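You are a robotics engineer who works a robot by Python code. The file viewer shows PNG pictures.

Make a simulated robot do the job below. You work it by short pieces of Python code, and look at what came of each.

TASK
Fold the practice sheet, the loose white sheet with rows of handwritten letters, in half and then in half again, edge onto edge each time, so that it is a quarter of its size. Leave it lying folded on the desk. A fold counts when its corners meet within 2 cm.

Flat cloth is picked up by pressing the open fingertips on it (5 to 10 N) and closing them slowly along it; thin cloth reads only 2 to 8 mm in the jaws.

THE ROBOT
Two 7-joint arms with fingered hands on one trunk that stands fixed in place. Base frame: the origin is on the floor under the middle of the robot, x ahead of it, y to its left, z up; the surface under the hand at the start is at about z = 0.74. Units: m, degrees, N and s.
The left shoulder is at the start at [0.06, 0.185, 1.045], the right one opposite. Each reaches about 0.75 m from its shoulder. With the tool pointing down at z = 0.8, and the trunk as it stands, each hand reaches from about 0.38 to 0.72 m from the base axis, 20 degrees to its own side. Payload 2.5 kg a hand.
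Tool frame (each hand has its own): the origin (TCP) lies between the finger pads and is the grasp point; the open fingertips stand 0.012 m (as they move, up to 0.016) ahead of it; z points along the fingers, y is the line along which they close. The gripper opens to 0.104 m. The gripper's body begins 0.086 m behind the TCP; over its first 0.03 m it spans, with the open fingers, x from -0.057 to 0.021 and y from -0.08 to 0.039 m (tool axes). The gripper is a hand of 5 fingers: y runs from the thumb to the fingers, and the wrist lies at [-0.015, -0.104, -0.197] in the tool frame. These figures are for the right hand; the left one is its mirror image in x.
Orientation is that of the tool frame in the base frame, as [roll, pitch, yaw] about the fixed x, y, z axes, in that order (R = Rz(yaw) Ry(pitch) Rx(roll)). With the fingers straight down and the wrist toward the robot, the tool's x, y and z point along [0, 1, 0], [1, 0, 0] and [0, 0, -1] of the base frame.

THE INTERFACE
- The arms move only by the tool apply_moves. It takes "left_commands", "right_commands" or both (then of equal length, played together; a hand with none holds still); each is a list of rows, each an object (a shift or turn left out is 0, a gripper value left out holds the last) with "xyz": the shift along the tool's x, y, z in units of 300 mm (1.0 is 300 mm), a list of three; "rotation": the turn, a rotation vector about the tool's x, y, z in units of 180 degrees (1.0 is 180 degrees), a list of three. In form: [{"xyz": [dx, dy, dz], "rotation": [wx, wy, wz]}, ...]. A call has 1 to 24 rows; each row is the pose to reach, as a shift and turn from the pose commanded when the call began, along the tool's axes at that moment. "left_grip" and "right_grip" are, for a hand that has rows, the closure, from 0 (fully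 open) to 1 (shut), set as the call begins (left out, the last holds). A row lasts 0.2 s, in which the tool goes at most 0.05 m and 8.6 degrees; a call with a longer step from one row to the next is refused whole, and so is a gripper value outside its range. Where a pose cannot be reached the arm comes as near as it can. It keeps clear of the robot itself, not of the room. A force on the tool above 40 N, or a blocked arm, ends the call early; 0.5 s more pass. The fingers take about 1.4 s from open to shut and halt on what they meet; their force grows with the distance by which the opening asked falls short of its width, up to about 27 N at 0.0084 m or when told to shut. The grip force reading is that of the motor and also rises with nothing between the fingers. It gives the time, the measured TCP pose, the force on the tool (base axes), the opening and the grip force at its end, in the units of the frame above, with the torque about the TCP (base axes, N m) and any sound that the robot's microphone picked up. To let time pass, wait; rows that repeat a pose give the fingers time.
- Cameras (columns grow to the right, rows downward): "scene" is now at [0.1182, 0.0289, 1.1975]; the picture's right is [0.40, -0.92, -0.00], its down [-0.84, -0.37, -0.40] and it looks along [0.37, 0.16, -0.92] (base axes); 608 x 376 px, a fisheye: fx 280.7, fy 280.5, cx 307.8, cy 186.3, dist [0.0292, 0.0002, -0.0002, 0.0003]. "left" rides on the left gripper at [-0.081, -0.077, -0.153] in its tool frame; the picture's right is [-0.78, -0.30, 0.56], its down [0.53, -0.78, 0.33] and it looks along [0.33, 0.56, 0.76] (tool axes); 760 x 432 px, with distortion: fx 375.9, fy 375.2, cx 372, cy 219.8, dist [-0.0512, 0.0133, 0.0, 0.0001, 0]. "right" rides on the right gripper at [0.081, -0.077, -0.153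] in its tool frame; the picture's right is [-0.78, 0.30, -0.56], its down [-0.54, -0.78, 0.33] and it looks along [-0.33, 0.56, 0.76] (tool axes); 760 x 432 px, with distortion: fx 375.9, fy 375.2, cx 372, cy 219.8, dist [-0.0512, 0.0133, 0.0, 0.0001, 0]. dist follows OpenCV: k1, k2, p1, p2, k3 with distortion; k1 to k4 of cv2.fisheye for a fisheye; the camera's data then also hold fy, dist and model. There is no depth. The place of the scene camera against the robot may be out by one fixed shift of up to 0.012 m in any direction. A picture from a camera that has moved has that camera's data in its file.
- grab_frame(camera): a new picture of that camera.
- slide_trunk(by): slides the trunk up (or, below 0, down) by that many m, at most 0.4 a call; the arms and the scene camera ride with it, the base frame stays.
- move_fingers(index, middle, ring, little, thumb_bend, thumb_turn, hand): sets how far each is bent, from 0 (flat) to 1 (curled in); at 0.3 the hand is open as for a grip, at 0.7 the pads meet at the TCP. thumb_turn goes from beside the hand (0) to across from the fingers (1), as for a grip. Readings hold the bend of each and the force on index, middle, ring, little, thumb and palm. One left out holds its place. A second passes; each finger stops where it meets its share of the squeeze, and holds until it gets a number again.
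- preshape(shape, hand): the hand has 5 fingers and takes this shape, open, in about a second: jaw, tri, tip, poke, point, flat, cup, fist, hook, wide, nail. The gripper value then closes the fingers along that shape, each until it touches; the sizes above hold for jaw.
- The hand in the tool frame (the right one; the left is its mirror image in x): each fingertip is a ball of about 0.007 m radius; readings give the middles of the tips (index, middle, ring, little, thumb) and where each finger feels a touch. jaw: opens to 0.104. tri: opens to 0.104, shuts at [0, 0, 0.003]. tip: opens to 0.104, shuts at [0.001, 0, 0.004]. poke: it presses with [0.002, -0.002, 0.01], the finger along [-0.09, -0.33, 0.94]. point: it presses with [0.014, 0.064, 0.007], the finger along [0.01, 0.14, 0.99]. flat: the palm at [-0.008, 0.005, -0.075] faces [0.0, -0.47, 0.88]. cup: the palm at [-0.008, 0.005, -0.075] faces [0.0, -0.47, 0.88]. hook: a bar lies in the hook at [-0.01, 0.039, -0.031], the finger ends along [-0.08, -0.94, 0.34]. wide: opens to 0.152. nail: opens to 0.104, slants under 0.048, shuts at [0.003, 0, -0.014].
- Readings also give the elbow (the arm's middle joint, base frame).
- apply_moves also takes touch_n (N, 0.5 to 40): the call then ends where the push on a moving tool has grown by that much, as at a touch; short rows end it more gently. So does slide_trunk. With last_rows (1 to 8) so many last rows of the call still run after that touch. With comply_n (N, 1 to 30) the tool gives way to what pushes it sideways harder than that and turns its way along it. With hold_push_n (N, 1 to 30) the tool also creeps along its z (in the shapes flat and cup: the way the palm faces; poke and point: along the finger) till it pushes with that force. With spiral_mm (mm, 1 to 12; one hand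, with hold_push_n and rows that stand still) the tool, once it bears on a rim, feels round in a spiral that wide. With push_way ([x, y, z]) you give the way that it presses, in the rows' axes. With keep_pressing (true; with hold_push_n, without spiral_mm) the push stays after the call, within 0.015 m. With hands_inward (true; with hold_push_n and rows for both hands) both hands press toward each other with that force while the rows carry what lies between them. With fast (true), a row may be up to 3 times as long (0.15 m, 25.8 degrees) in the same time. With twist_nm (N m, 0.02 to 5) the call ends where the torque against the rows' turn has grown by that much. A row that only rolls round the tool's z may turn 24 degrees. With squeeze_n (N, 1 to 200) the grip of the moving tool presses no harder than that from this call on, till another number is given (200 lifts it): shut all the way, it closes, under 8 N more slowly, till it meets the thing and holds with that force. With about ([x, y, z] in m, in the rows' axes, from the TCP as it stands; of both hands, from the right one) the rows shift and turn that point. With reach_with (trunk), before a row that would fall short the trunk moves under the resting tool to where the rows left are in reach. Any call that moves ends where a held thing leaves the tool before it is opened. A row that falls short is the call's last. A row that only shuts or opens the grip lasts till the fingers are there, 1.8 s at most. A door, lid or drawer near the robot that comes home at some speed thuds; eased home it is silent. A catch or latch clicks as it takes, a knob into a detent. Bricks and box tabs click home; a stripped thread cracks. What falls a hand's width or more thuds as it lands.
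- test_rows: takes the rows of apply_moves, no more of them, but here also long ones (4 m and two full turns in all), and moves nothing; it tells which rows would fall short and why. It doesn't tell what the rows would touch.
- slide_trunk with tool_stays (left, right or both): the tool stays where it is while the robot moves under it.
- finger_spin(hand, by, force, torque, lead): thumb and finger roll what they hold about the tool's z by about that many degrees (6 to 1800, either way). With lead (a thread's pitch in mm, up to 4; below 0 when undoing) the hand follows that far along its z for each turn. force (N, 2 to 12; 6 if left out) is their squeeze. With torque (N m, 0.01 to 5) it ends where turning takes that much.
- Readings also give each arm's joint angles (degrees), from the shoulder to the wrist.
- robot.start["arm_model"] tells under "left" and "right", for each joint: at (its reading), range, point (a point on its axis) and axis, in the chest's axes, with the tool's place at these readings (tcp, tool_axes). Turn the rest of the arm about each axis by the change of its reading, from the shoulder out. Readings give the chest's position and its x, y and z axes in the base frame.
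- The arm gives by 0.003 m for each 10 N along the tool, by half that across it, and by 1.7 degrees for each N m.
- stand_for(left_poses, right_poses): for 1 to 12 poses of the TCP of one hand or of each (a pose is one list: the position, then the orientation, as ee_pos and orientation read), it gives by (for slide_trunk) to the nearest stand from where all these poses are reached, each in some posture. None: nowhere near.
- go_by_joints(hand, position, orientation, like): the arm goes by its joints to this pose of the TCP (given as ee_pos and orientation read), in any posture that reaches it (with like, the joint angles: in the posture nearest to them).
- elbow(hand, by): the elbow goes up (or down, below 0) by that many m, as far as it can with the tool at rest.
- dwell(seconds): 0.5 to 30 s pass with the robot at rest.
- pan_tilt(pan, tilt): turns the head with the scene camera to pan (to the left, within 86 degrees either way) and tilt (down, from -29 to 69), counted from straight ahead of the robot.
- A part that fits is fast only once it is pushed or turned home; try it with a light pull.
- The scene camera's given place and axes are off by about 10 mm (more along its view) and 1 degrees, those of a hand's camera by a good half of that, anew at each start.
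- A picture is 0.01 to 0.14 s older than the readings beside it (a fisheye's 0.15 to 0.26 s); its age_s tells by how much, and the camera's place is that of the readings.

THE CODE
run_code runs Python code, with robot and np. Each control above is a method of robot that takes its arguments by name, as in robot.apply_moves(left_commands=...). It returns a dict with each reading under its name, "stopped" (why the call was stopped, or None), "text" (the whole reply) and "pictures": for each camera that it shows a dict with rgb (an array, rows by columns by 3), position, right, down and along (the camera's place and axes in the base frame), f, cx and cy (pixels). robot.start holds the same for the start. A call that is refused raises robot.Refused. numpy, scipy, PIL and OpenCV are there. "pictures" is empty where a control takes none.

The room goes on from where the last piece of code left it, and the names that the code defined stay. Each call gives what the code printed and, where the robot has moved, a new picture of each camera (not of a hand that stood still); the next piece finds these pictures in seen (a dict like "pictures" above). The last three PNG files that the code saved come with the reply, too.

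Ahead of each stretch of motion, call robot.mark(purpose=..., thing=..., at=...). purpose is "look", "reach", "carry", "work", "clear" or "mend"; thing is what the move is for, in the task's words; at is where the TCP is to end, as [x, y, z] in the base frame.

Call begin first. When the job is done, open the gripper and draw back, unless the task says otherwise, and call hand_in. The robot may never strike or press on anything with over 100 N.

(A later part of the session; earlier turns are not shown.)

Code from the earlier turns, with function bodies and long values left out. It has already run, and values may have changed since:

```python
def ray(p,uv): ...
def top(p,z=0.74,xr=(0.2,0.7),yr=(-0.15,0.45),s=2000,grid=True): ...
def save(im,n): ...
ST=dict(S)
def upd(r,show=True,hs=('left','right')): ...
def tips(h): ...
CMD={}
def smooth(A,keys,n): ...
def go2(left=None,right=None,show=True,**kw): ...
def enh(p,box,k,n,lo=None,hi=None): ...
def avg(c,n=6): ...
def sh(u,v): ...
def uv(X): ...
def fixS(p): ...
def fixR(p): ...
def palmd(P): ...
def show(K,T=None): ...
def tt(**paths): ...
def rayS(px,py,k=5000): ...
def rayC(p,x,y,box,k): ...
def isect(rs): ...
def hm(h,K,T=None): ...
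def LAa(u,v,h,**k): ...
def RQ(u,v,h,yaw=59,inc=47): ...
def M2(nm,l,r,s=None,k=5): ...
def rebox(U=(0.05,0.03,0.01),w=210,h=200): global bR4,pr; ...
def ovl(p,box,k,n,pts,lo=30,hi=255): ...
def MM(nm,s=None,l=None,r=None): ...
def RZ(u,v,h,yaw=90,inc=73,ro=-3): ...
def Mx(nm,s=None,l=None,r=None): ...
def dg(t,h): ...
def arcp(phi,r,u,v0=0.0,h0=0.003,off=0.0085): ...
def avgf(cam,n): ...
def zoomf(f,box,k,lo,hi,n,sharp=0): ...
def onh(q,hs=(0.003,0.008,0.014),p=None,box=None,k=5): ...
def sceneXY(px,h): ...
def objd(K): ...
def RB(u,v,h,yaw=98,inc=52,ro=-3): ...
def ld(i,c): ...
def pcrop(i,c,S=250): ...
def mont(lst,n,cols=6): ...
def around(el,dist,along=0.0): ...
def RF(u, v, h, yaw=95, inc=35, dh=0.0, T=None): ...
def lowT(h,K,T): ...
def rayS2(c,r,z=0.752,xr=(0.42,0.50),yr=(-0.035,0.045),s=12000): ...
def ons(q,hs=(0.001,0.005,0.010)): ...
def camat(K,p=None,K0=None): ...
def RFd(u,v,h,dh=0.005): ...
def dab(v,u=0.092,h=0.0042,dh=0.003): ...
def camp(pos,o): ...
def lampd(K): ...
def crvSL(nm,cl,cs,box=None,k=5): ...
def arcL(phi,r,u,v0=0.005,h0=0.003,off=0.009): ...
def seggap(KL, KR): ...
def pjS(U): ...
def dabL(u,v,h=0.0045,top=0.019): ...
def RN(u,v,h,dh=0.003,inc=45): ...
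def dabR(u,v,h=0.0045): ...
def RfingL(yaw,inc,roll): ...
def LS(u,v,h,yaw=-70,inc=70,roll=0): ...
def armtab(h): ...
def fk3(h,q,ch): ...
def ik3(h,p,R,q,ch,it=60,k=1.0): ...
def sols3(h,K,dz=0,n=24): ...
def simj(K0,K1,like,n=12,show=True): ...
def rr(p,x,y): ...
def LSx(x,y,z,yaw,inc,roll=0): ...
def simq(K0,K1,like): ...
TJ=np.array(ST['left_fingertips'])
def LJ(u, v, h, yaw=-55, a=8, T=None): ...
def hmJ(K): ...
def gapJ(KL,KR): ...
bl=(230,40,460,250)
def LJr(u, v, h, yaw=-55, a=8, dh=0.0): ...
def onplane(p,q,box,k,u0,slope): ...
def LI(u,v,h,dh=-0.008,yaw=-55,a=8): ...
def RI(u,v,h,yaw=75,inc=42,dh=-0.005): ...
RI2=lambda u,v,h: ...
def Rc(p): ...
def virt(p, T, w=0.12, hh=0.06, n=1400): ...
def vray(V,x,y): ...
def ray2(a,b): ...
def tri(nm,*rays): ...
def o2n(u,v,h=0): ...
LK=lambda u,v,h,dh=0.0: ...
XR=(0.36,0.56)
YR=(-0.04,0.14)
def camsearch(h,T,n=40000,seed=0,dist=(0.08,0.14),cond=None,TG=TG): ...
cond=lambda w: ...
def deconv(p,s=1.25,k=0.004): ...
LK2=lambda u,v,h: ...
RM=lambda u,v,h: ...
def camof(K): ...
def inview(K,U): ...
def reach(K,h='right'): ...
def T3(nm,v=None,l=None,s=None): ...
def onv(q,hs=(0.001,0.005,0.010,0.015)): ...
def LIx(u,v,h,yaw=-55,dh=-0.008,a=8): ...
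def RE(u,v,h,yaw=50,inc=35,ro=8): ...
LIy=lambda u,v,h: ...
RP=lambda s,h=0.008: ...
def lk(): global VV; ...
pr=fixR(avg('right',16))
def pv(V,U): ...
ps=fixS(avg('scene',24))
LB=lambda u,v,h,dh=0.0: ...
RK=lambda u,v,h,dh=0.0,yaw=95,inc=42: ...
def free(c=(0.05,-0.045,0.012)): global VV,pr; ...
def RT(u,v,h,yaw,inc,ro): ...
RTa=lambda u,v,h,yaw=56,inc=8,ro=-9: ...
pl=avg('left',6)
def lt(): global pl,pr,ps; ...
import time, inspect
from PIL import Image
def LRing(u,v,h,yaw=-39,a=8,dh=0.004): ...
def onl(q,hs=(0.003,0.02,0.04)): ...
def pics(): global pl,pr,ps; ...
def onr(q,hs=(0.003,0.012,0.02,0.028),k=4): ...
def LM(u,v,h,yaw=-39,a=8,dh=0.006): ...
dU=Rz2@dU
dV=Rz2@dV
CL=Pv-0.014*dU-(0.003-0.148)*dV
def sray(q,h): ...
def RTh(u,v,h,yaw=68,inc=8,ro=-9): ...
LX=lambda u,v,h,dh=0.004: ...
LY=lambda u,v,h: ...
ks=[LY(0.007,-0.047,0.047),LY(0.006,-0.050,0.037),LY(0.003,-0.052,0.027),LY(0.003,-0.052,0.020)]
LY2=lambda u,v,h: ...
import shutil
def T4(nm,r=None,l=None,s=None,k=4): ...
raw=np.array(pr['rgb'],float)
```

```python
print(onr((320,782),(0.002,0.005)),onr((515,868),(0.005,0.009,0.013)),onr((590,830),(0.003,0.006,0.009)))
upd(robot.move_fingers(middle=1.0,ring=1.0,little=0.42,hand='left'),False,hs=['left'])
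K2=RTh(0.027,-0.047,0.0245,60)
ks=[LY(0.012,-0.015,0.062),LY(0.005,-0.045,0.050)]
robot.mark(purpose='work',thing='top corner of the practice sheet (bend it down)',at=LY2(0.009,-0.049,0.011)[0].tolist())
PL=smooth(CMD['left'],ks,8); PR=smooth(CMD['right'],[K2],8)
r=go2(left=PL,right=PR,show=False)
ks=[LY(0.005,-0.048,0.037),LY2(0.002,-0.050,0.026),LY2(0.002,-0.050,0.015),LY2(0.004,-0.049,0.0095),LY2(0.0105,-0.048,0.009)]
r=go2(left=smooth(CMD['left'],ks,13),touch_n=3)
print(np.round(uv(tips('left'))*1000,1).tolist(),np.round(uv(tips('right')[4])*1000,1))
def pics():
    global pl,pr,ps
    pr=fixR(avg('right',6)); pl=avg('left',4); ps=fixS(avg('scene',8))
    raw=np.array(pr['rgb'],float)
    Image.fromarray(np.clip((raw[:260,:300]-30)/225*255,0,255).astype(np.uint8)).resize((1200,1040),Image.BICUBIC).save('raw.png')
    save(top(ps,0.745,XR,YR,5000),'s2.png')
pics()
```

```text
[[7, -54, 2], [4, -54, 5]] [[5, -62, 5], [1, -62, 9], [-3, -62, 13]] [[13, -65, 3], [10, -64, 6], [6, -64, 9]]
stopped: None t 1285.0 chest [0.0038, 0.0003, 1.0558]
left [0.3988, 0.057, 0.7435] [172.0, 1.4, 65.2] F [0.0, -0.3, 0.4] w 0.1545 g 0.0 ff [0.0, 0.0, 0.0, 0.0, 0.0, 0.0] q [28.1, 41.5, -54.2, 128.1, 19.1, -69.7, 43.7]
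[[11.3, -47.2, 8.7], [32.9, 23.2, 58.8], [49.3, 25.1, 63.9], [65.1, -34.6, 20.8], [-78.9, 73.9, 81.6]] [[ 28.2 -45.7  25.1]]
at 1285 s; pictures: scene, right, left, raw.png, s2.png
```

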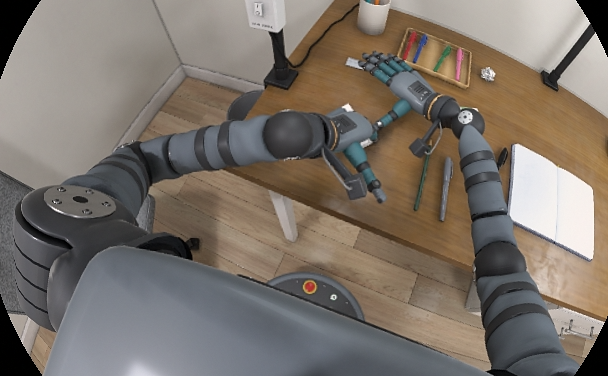

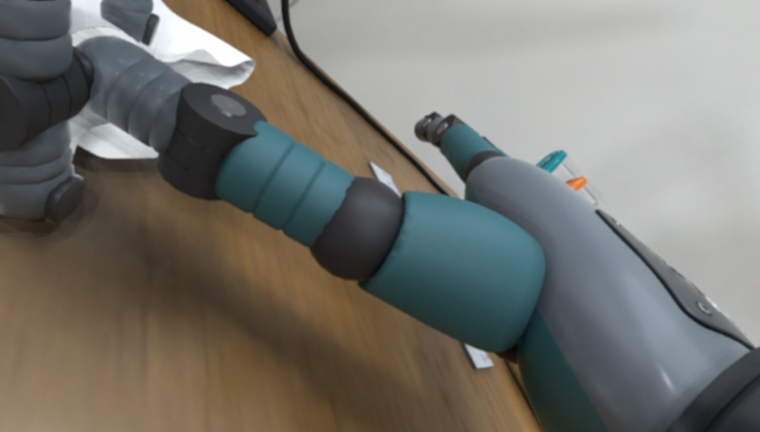

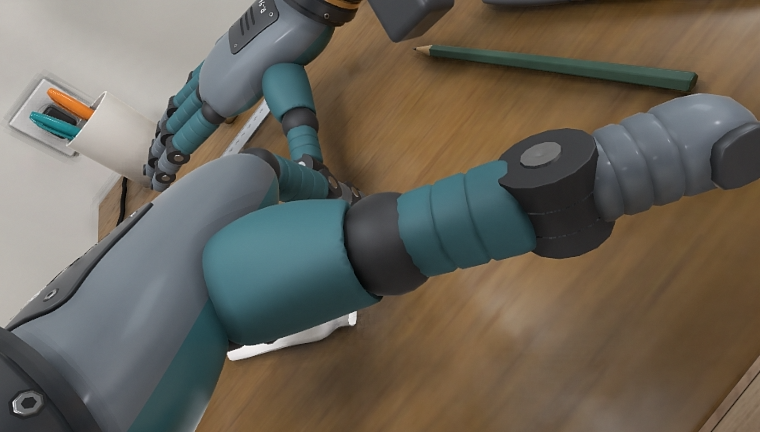

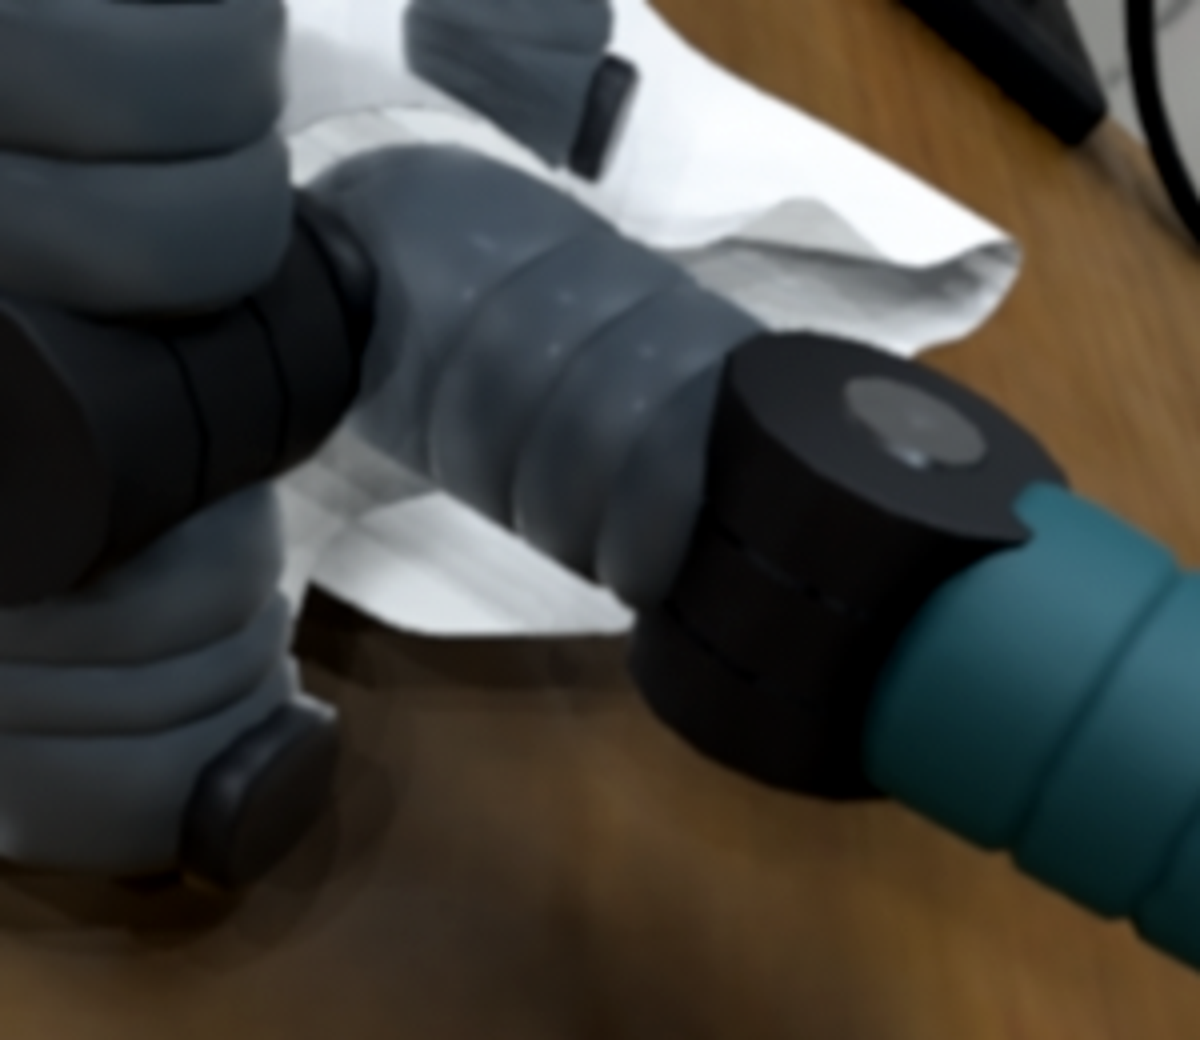

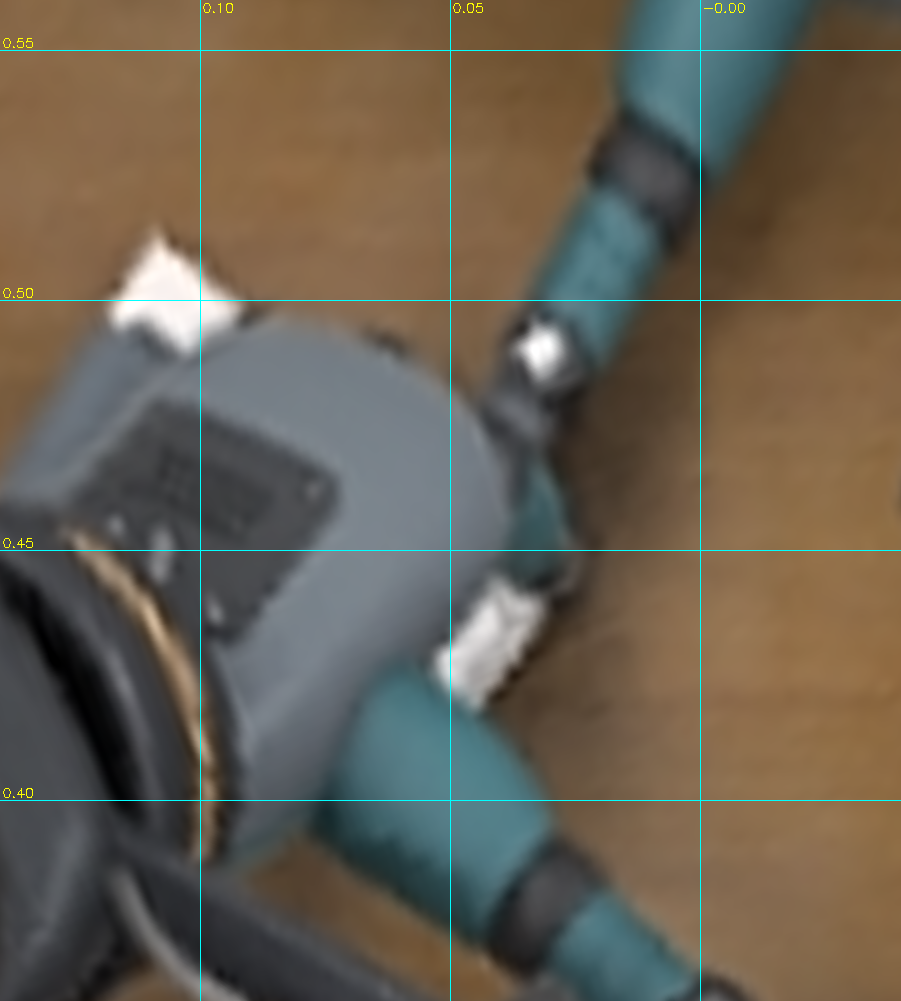

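```python
Kv=RTh(-0.075,-0.075,0.075,80,32,-3)
PR=smooth(CMD['right'],[RTh(0.026,-0.066,0.027,60),RTh(0.012,-0.085,0.036,61,10,-9),RTh(-0.035,-0.088,0.055,68,20,-6),Kv],18)
PL=smooth(CMD['left'],[LY2(0.0,-0.049,0.012),LY2(-0.006,-0.046,0.036),LX(0.002,-0.01,0.062),LX(0.045,0.040,0.060)],18)
t=tt(left=PL,right=PR); print(t[:200],min(gapJ(a,b) for a,b in zip(PL[3:],PR[3:])),round(min(float(np.min(palmd(k))) for k in PL),3))
robot.mark(purpose='clear',thing='practice sheet',at=Kv[0].tolist())
if t.startswith('every'):
    r=go2(left=PL,right=PR)
    upd(robot.move_fingers(middle=0.3,ring=0.3,little=0.3,hand='left'),False,hs=['left'])
    free(c=(0.05,-0.035,0.012)); print(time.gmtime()[3:6])
```

```text
every row is in reach 0.0163 0.079
stopped: stopped in row 5 (left hand): the held thing left the tool; the commanded pose is now the measured one t 1286.3 chest [0.0044, 0.0013, 1.0573]
left [0.3928, 0.0419, 0.7569] [171.9, 1.4, 65.2] F [-0.4, -0.7, -0.6] w 0.1545 g 0.0 ff [0.0, 0.1, 0.1, 0.0, 0.1, 0.0] q [30.6, 38.6, -55.8, 130.0, 18.4, -74.8, 45.5]
right [0.606, 0.026, 0.7306] [151.2, 9.0, 151.6] F [-0.4, -0.5, 0.6] w 0.1486 g 0.0 ff [0.0, 0.0, 0.0, 0.0, 0.0, 0.1] q [46.3, 6.9, -31.7, 48.2, -96.2, 44.1, 103.8]
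stopped: None t 1289.8 chest [0.0041, 0.0016, 1.0573]
left [0.3327, 0.1181, 0.7954] [171.9, 13.7, 65.2] F [0.4, -0.2, -0.1] w 0.1545 g 0.1 ff [0.0, 0.0, 0.0, 0.0, 0.0, 0.1] q [13.0, 72.8, -35.9, 144.4, 39.8, -49.2, 50.5]
right [0.5586, -0.0459, 0.7451] [174.0, 2.6, 171.4] F [-0.3, -0.4, -0.3] w 0.1486 g 0.1 ff [0.0, 0.0, 0.1, 0.1, 0.0, 0.1] q [59.2, 13.9, -42.3, 46.4, -99.4, 72.8, 110.7]
(135, 0, 355, 170)
R [[0.0841, -0.1656, 0.0358]] L [[0.0464, 0.0361, 0.0618], [0.0721, 0.0958, 0.0814]]
(20, 7, 16)
at 1291 s; pictures: scene, right, left, v.png, s2.png, l2.png
```

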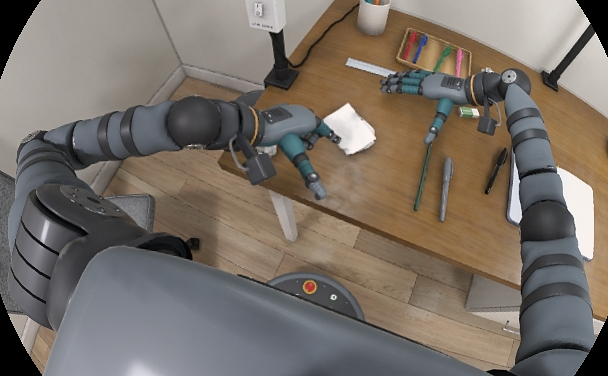

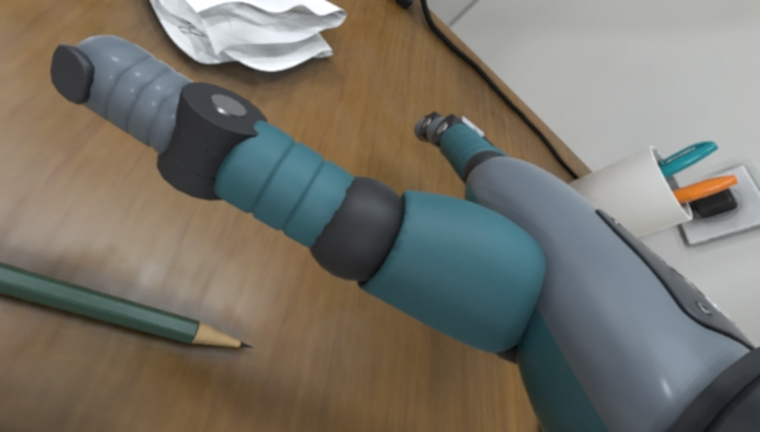

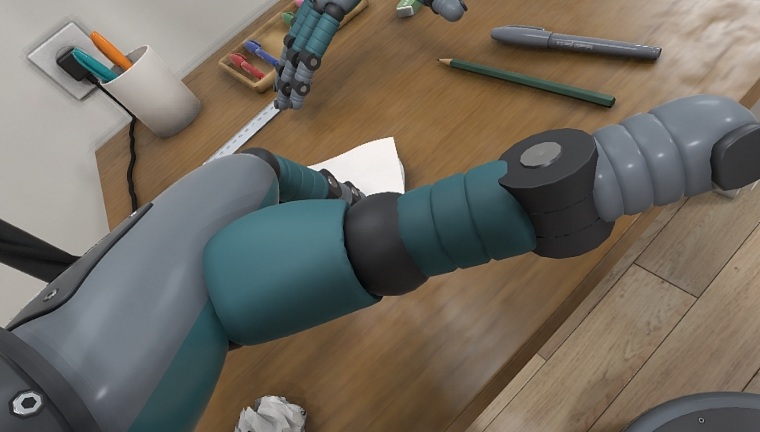

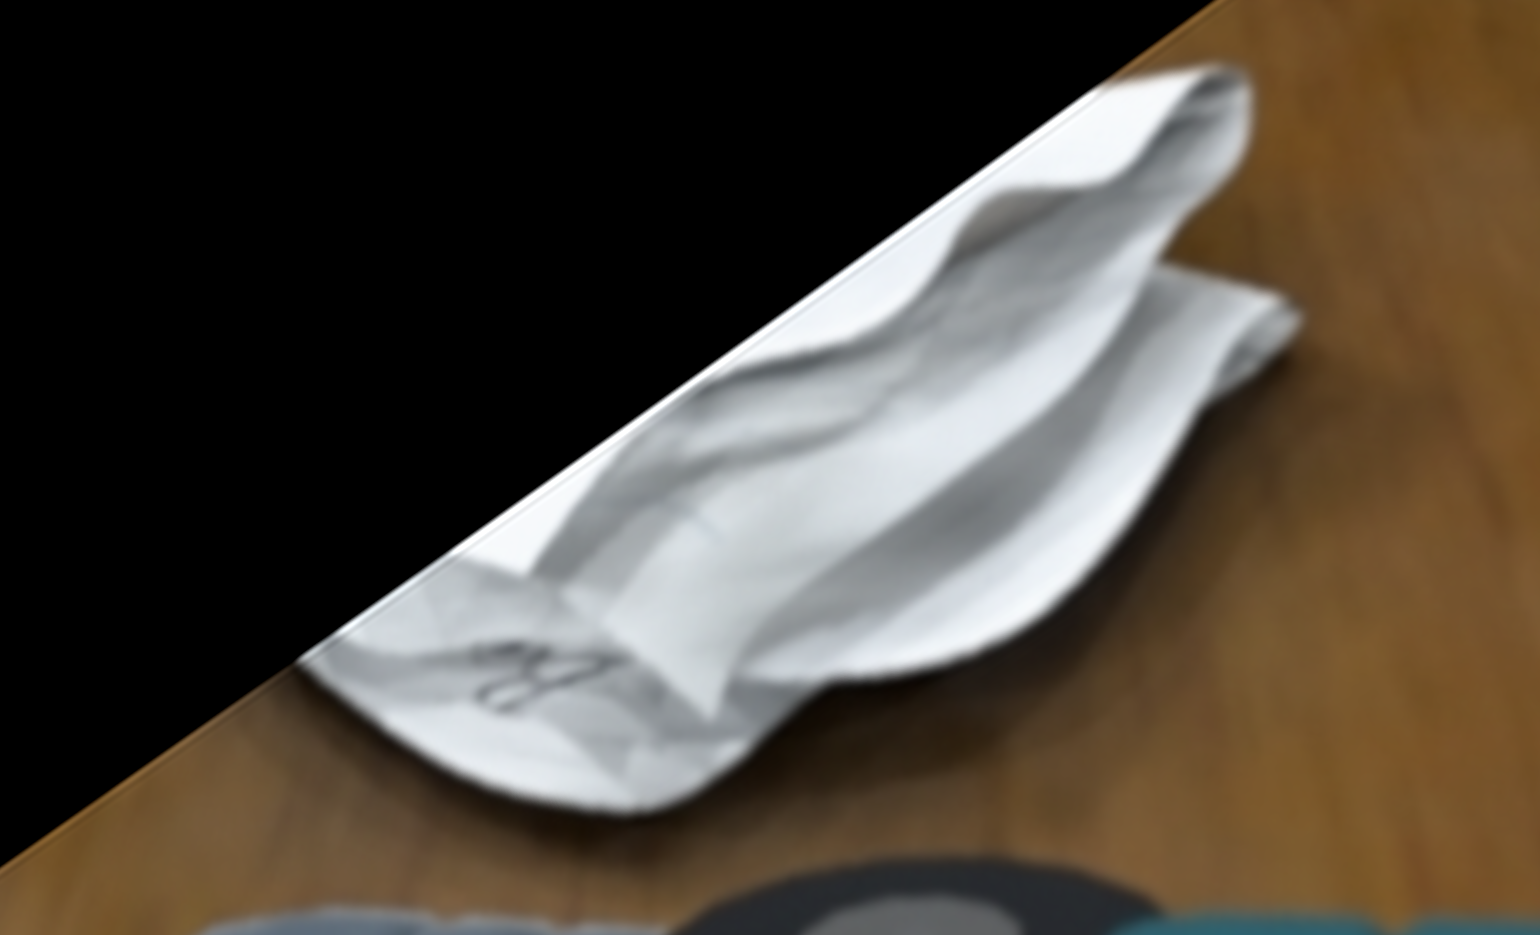

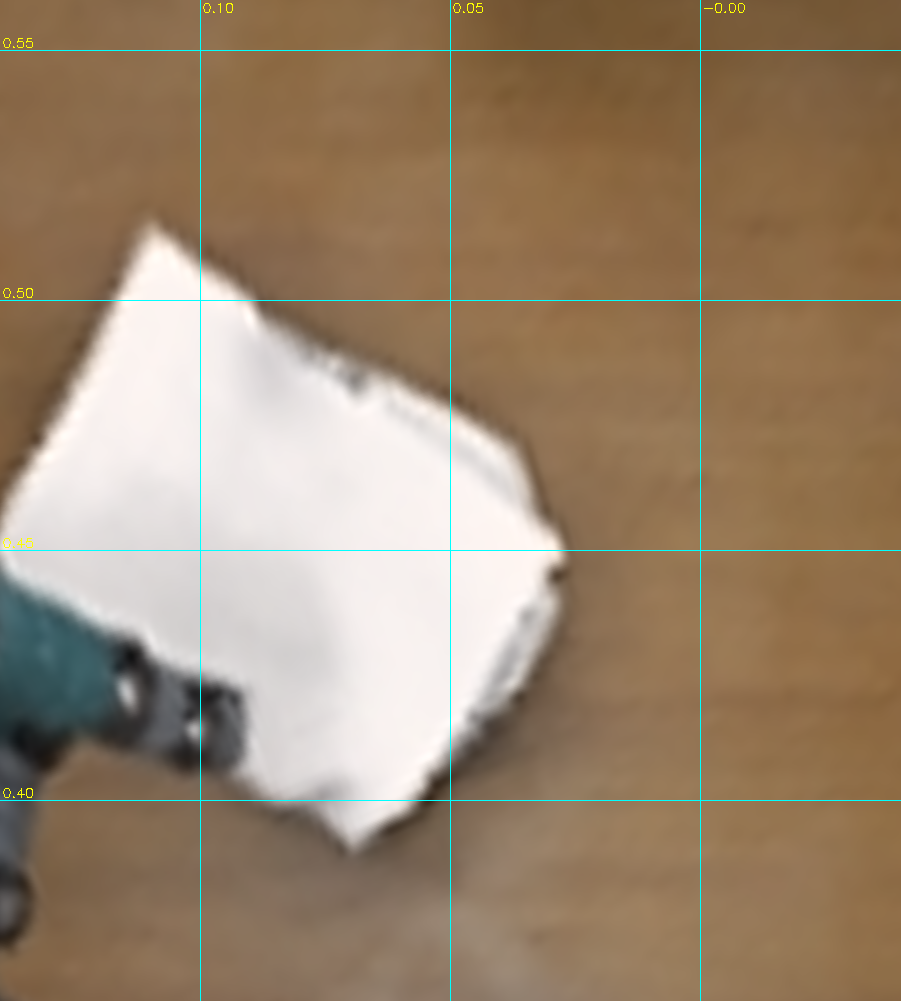

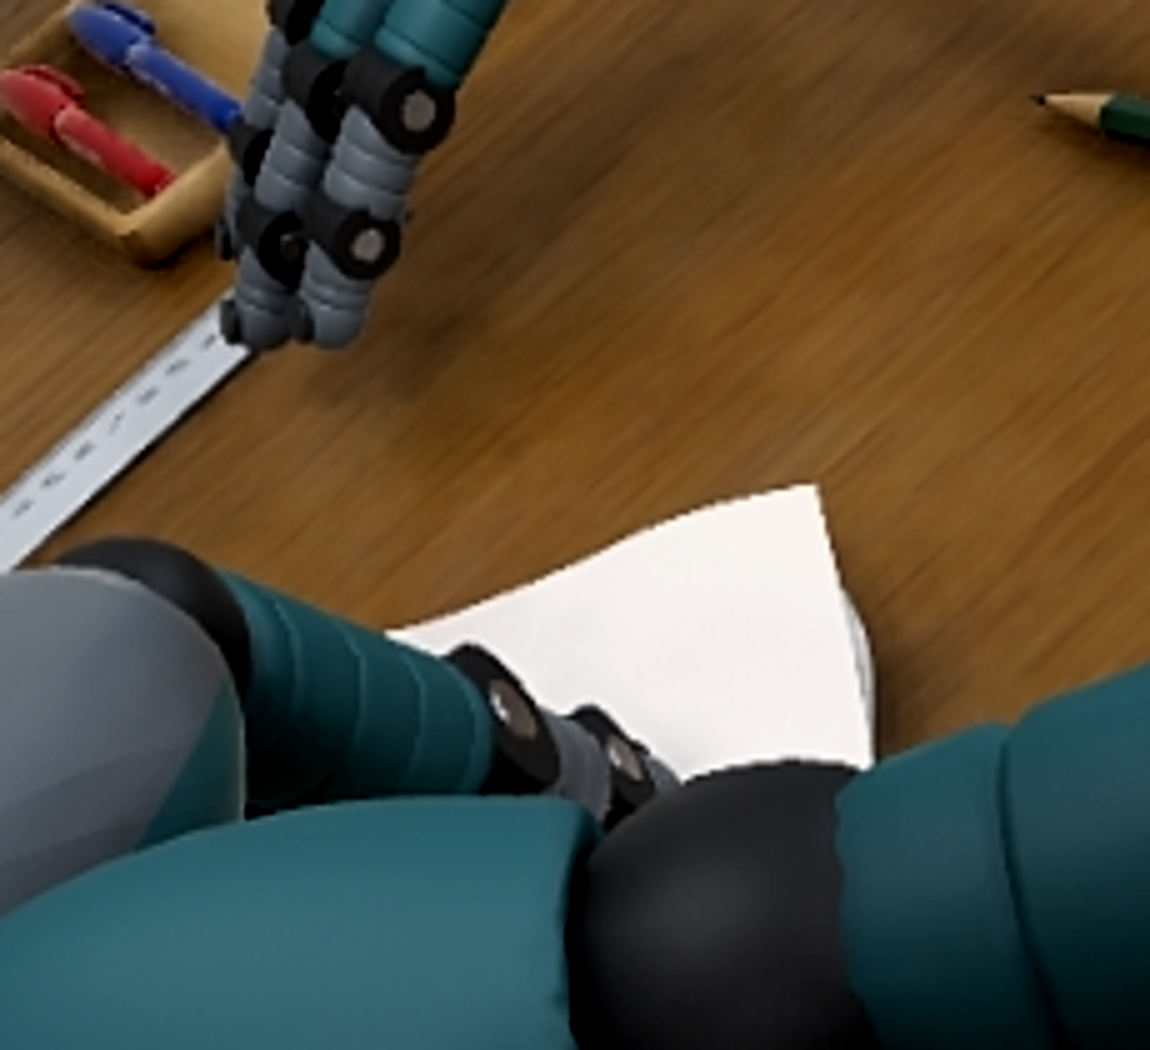

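```python
T3('LR v+l',v=(530,575),l=(818,485)); T3('LR v+s',v=(530,575),s=(565,555)); T3('LR l+s',l=(818,485),s=(565,555))
print('UR',onv((713,718),(0.006,0.010,0.014,0.018))); T3('UR?',v=(713,718),s=(565,555))
print('LL',onv((640,812))); T3('LL',v=(640,812),s=(560,597)); T3('LL l',v=(640,812),l=(845,590))
T3('N1',v=(1050,610),s=(517,447)); print('N2',onv((830,683)),'edge',onv((745,675)),'CL',onv((1295,315)))
T3('CR',v=(1230,68),s=(150,222))
print('spine',ons((353,853)),ons((275,800)),ons((0,540)))
raw=np.array(avg('right',16)['rgb'],float)
g=raw[:85,140:360].mean(2); g=np.clip((g-90)/(255-90),0,1)*255
Image.fromarray(g.astype(np.uint8)).resize((1760,680),Image.BICUBIC).save('raw.png')
```

```text
LR v+l [5.2, -36.2, 32.8] [2.0, 2.0]
LR v+s [5.7, -33.4, 29.0] [1.0, 1.0]
LR l+s [4.8, -27.5, 39.3] [2.6, 2.6]
UR [[22, -42, 6], [18, -44, 10], [13, -46, 14], [9, -47, 18]]
UR? [10.6, -44.8, 13.8] [2.4, 2.4]
LL [[14, -38, 1], [10, -40, 5], [5, -43, 10], [0, -45, 15]]
LL [9.1, -40.5, 5.5] [0.5, 0.5]
LL l [9.1, -42.0, 7.8] [1.3, 1.3]
N1 [28.8, -63.9, 14.7] [5.4, 5.4]
N2 [[36, -47, 1], [31, -48, 5], [26, -51, 10], [20, -53, 15]] edge [[34, -39, 1], [29, -41, 5], [24, -44, 10], [18, -46, 15]] CL [[113, -70, 1], [107, -71, 5], [98, -72, 10], [90, -74, 15]]
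CR [99.5, -61.8, 33.9] [1.3, 1.3]
spine [[31, 20, 1], [30, 22, 5], [28, 25, 10]] [[49, 16, 1], [48, 18, 5], [46, 20, 10]] [[120, -14, 1], [118, -12, 5], [115, -9, 10]]
at 1291 s; pictures: raw.png
```

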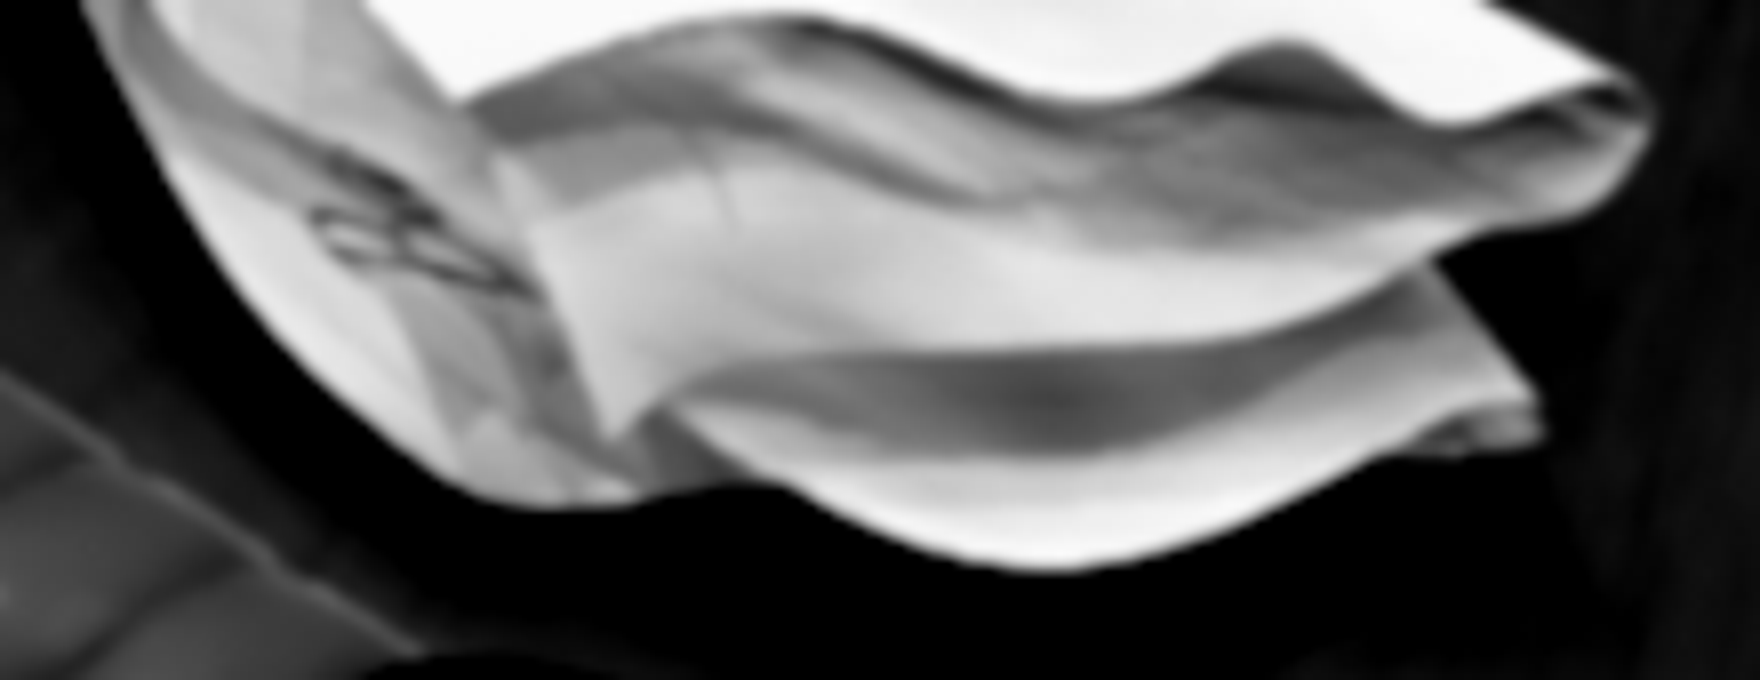

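```python
g=raw[:85,140:360].mean(2); g=np.clip((g-195)/(255-195),0,1)*255
Image.fromarray(g.astype(np.uint8)).resize((1760,680),Image.BICUBIC).save('raw.png')
FR_19=(CL.copy(),dU.copy(),dV.copy())
Pv=sh(0.032,0.017); a=np.radians(-21); Rz2=np.array([[np.cos(a),-np.sin(a)],[np.sin(a),np.cos(a)]])
dU=Rz2@dU; dV=Rz2@dV; CL=Pv+0.148*dV
T3('LR',v=(530,575),l=(818,485)); print('UR',onv((713,718),(0.010,0.014,0.018)),'LL',onv((640,812),(0.002,0.005)),'apex',onv((635,745),(0.008,0.012,0.016)))
print('N2',onv((830,683),(0.005,0.01)),'N1',onv((1050,610),(0.005,0.01)),'CL',onv((1295,315),(0.005,)),'spine',ons((353,853)),ons((0,540)))
for yawL in(-42,-55):
    KL=LJr(0.060,-0.036,0.008,yawL,8,0.0); print(yawL,reach(KL,'left'),np.min(palmd(KL)).round(3),round(float(lampd(KL)),3)); show(KL,TJ)
    for yaw in(45,55):
        K=RE(0.008,-0.058,0.008,yaw,30,5); A,ra=hm('right',K); B,rb=hm('left',KL,TJ)
        print(' ',yaw,reach(K),reach(RE(-0.03,-0.058,0.008,yaw,30,5)),gapJ(KL,K),round(float((np.linalg.norm(A[:,None]-B[None],axis=2)-ra[:,None]-rb[None]).min()),3),np.round(uv(A[[0,10,20,30,-17]])*1000).tolist())
print(ST['left_bend'],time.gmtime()[3:6])
```

```text
LR [-6.0, -59.3, 32.8] [2.0, 2.0]
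UR [[8, -62, 10], [5, -65, 14], [2, -68, 18]] LL [[2, -59, 2], [0, -61, 5]] apex [[3, -58, 8], [0, -61, 12], [-3, -65, 16]]
N2 [[23, -61, 5], [18, -65, 10]] N1 [[44, -69, 5], [38, -72, 10]] CL [[101, -55, 5]] spine [[-2, 2, 1], [-4, 4, 5], [-6, 6, 10]] [[93, 2, 1], [90, 4, 5], [87, 6, 10]]
-42 ok 0.069 0.081
[[0.043, -0.0314, 0.0094], [0.06, -0.036, 0.008], [0.0762, -0.0363, 0.0094], [0.0987, -0.03, 0.026], [-0.0473, 0.0819, 0.0932]]
  45 ok ok 0.0258 0.025 [[0.0, -34.0, 13.0], [8.0, -58.0, 8.0], [-4.0, -78.0, 9.0], [-29.0, -99.0, 17.0], [-118.0, 72.0, 57.0]]
  55 ok ok 0.0259 0.026 [[-4.0, -36.0, 13.0], [8.0, -58.0, 8.0], [-0.0, -80.0, 9.0], [-21.0, -105.0, 17.0], [-138.0, 48.0, 57.0]]
-55 ok 0.066 0.052
[[0.0444, -0.0277, 0.0094], [0.06, -0.036, 0.008], [0.0757, -0.0399, 0.0094], [0.0991, -0.0389, 0.026], [-0.018, 0.103, 0.0932]]
  45 ok ok 0.0277 0.027 [[0.0, -34.0, 13.0], [8.0, -58.0, 8.0], [-4.0, -78.0, 9.0], [-29.0, -99.0, 17.0], [-118.0, 72.0, 57.0]]
  55 ok ok 0.0294 0.03 [[-4.0, -36.0, 13.0], [8.0, -58.0, 8.0], [-0.0, -80.0, 9.0], [-21.0, -105.0, 17.0], [-138.0, 48.0, 57.0]]
[0.31, 0.83, 0.85, 0.34, 0.0, 0.05] (20, 8, 21)
at 1291 s; pictures: scene, raw.png
```

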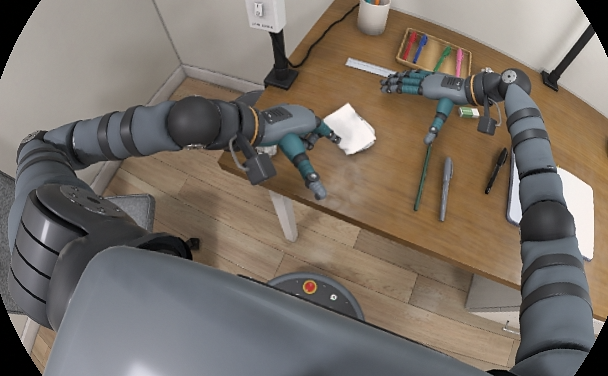

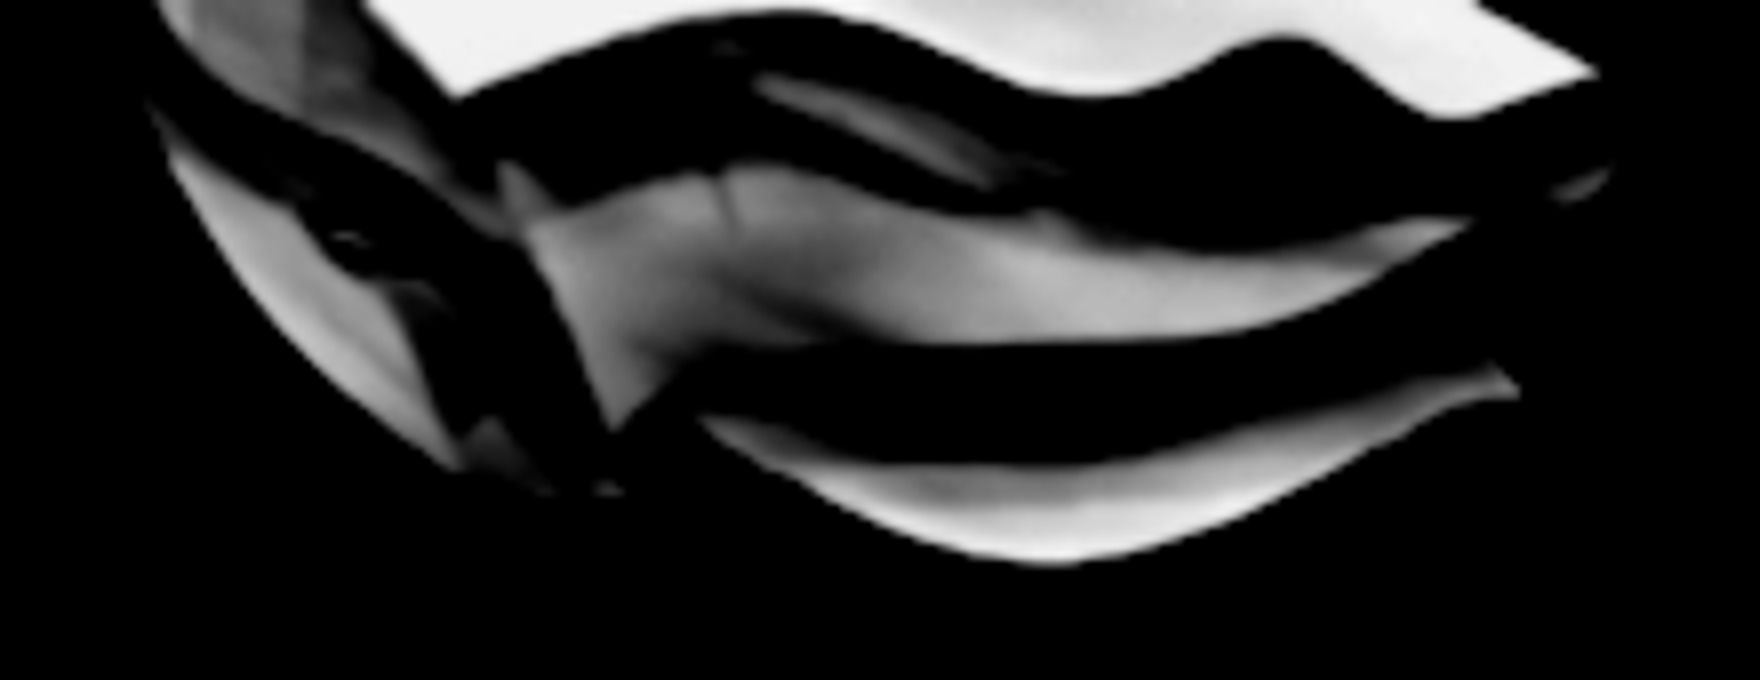

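```python
LP=lambda u,v,h: LJr(u,v,h,-44,8,0.0)
KR=RE(-0.045,-0.060,0.020,48,30,5)
PR=smooth(CMD['right'],[RE(-0.005,-0.125,0.055,62,32,2),KR],18)
PL=smooth(CMD['left'],[LP(0.060,0.0,0.066),LP(0.064,-0.016,0.052)],18)
t=tt(left=PL,right=PR); print(t[:200],min(gapJ(a,b) for a,b in zip(PL,PR)),[round(float((hm('right',k)[0][:,2]-hm('right',k)[1]).min()-0.74),3) for k in PR][::3],min(min(objd(k).values()) for k in PR))
robot.mark(purpose='reach',thing='open edge of the practice sheet',at=KR[0].tolist())
if t.startswith('every'):
    r=go2(left=PL,right=PR); print(ST['left_bend'])
    if max(ST['left_bend'][:3])<0.35:
        robot.mark(purpose='work',thing='practice sheet (press the flap shut)',at=LP(0.064,-0.028,0.008)[0].tolist())
        r=go2(left=smooth(CMD['left'],[LP(0.064,-0.021,0.032),LP(0.064,-0.027,0.018),LP(0.064,-0.028,0.007)],10),touch_n=3)
    print(np.round(uv(tips('left'))*1000,1).tolist())
    free(c=(0.03,-0.05,0.010))
```

```text
every row is in reach 0.091 [0.029, 0.038, 0.046, 0.046, 0.035, 0.019] 0.075
stopped: None t 1296.0 chest [0.0028, 0.0003, 1.0558]
left [0.3997, 0.1398, 0.7893] [172.1, 6.4, 46.4] F [0.8, -0.1, 0.2] w 0.1546 g 0.2 ff [0.1, 0.0, 0.1, 0.0, 0.0, 0.0] q [29.8, 64.9, -40.1, 122.0, 71.8, -49.9, 3.1]
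right [0.3283, -0.0676, 0.7277] [172.3, -3.9, 135.4] F [-0.4, 0.4, -0.3] w 0.1487 g 0.0 ff [0.0, 0.0, 0.0, 0.0, 0.0, 0.0] q [-5.6, 29.3, -18.0, 133.6, -141.7, 71.1, 172.6]
[0.31, 0.3, 0.3, 0.3, 0.0, 0.06]
stopped: None t 1298.4 chest [0.0026, 0.0002, 1.0559]
left [0.409, 0.1331, 0.7456] [172.1, 6.4, 46.3] F [0.5, 1.0, 1.0] w 0.1546 g 0.1 ff [0.0, 0.0, 0.0, 0.0, 0.0, 0.0] q [26.8, 59.7, -43.5, 115.8, 66.9, -45.8, -0.2]
[[49.2, -24.9, 11.2], [65.6, -28.3, 9.1], [82.7, -27.7, 11.0], [104.4, -24.0, 25.8], [-37.9, 94.5, 93.8]]
(322, 4, 542, 174)
R [[-0.0459, -0.0601, 0.02]] L [[0.0492, -0.0249, 0.0112], [0.0656, -0.0283, 0.0091]]
at 1298 s; pictures: scene, right, left, v.png, s2.png, l2.png
```

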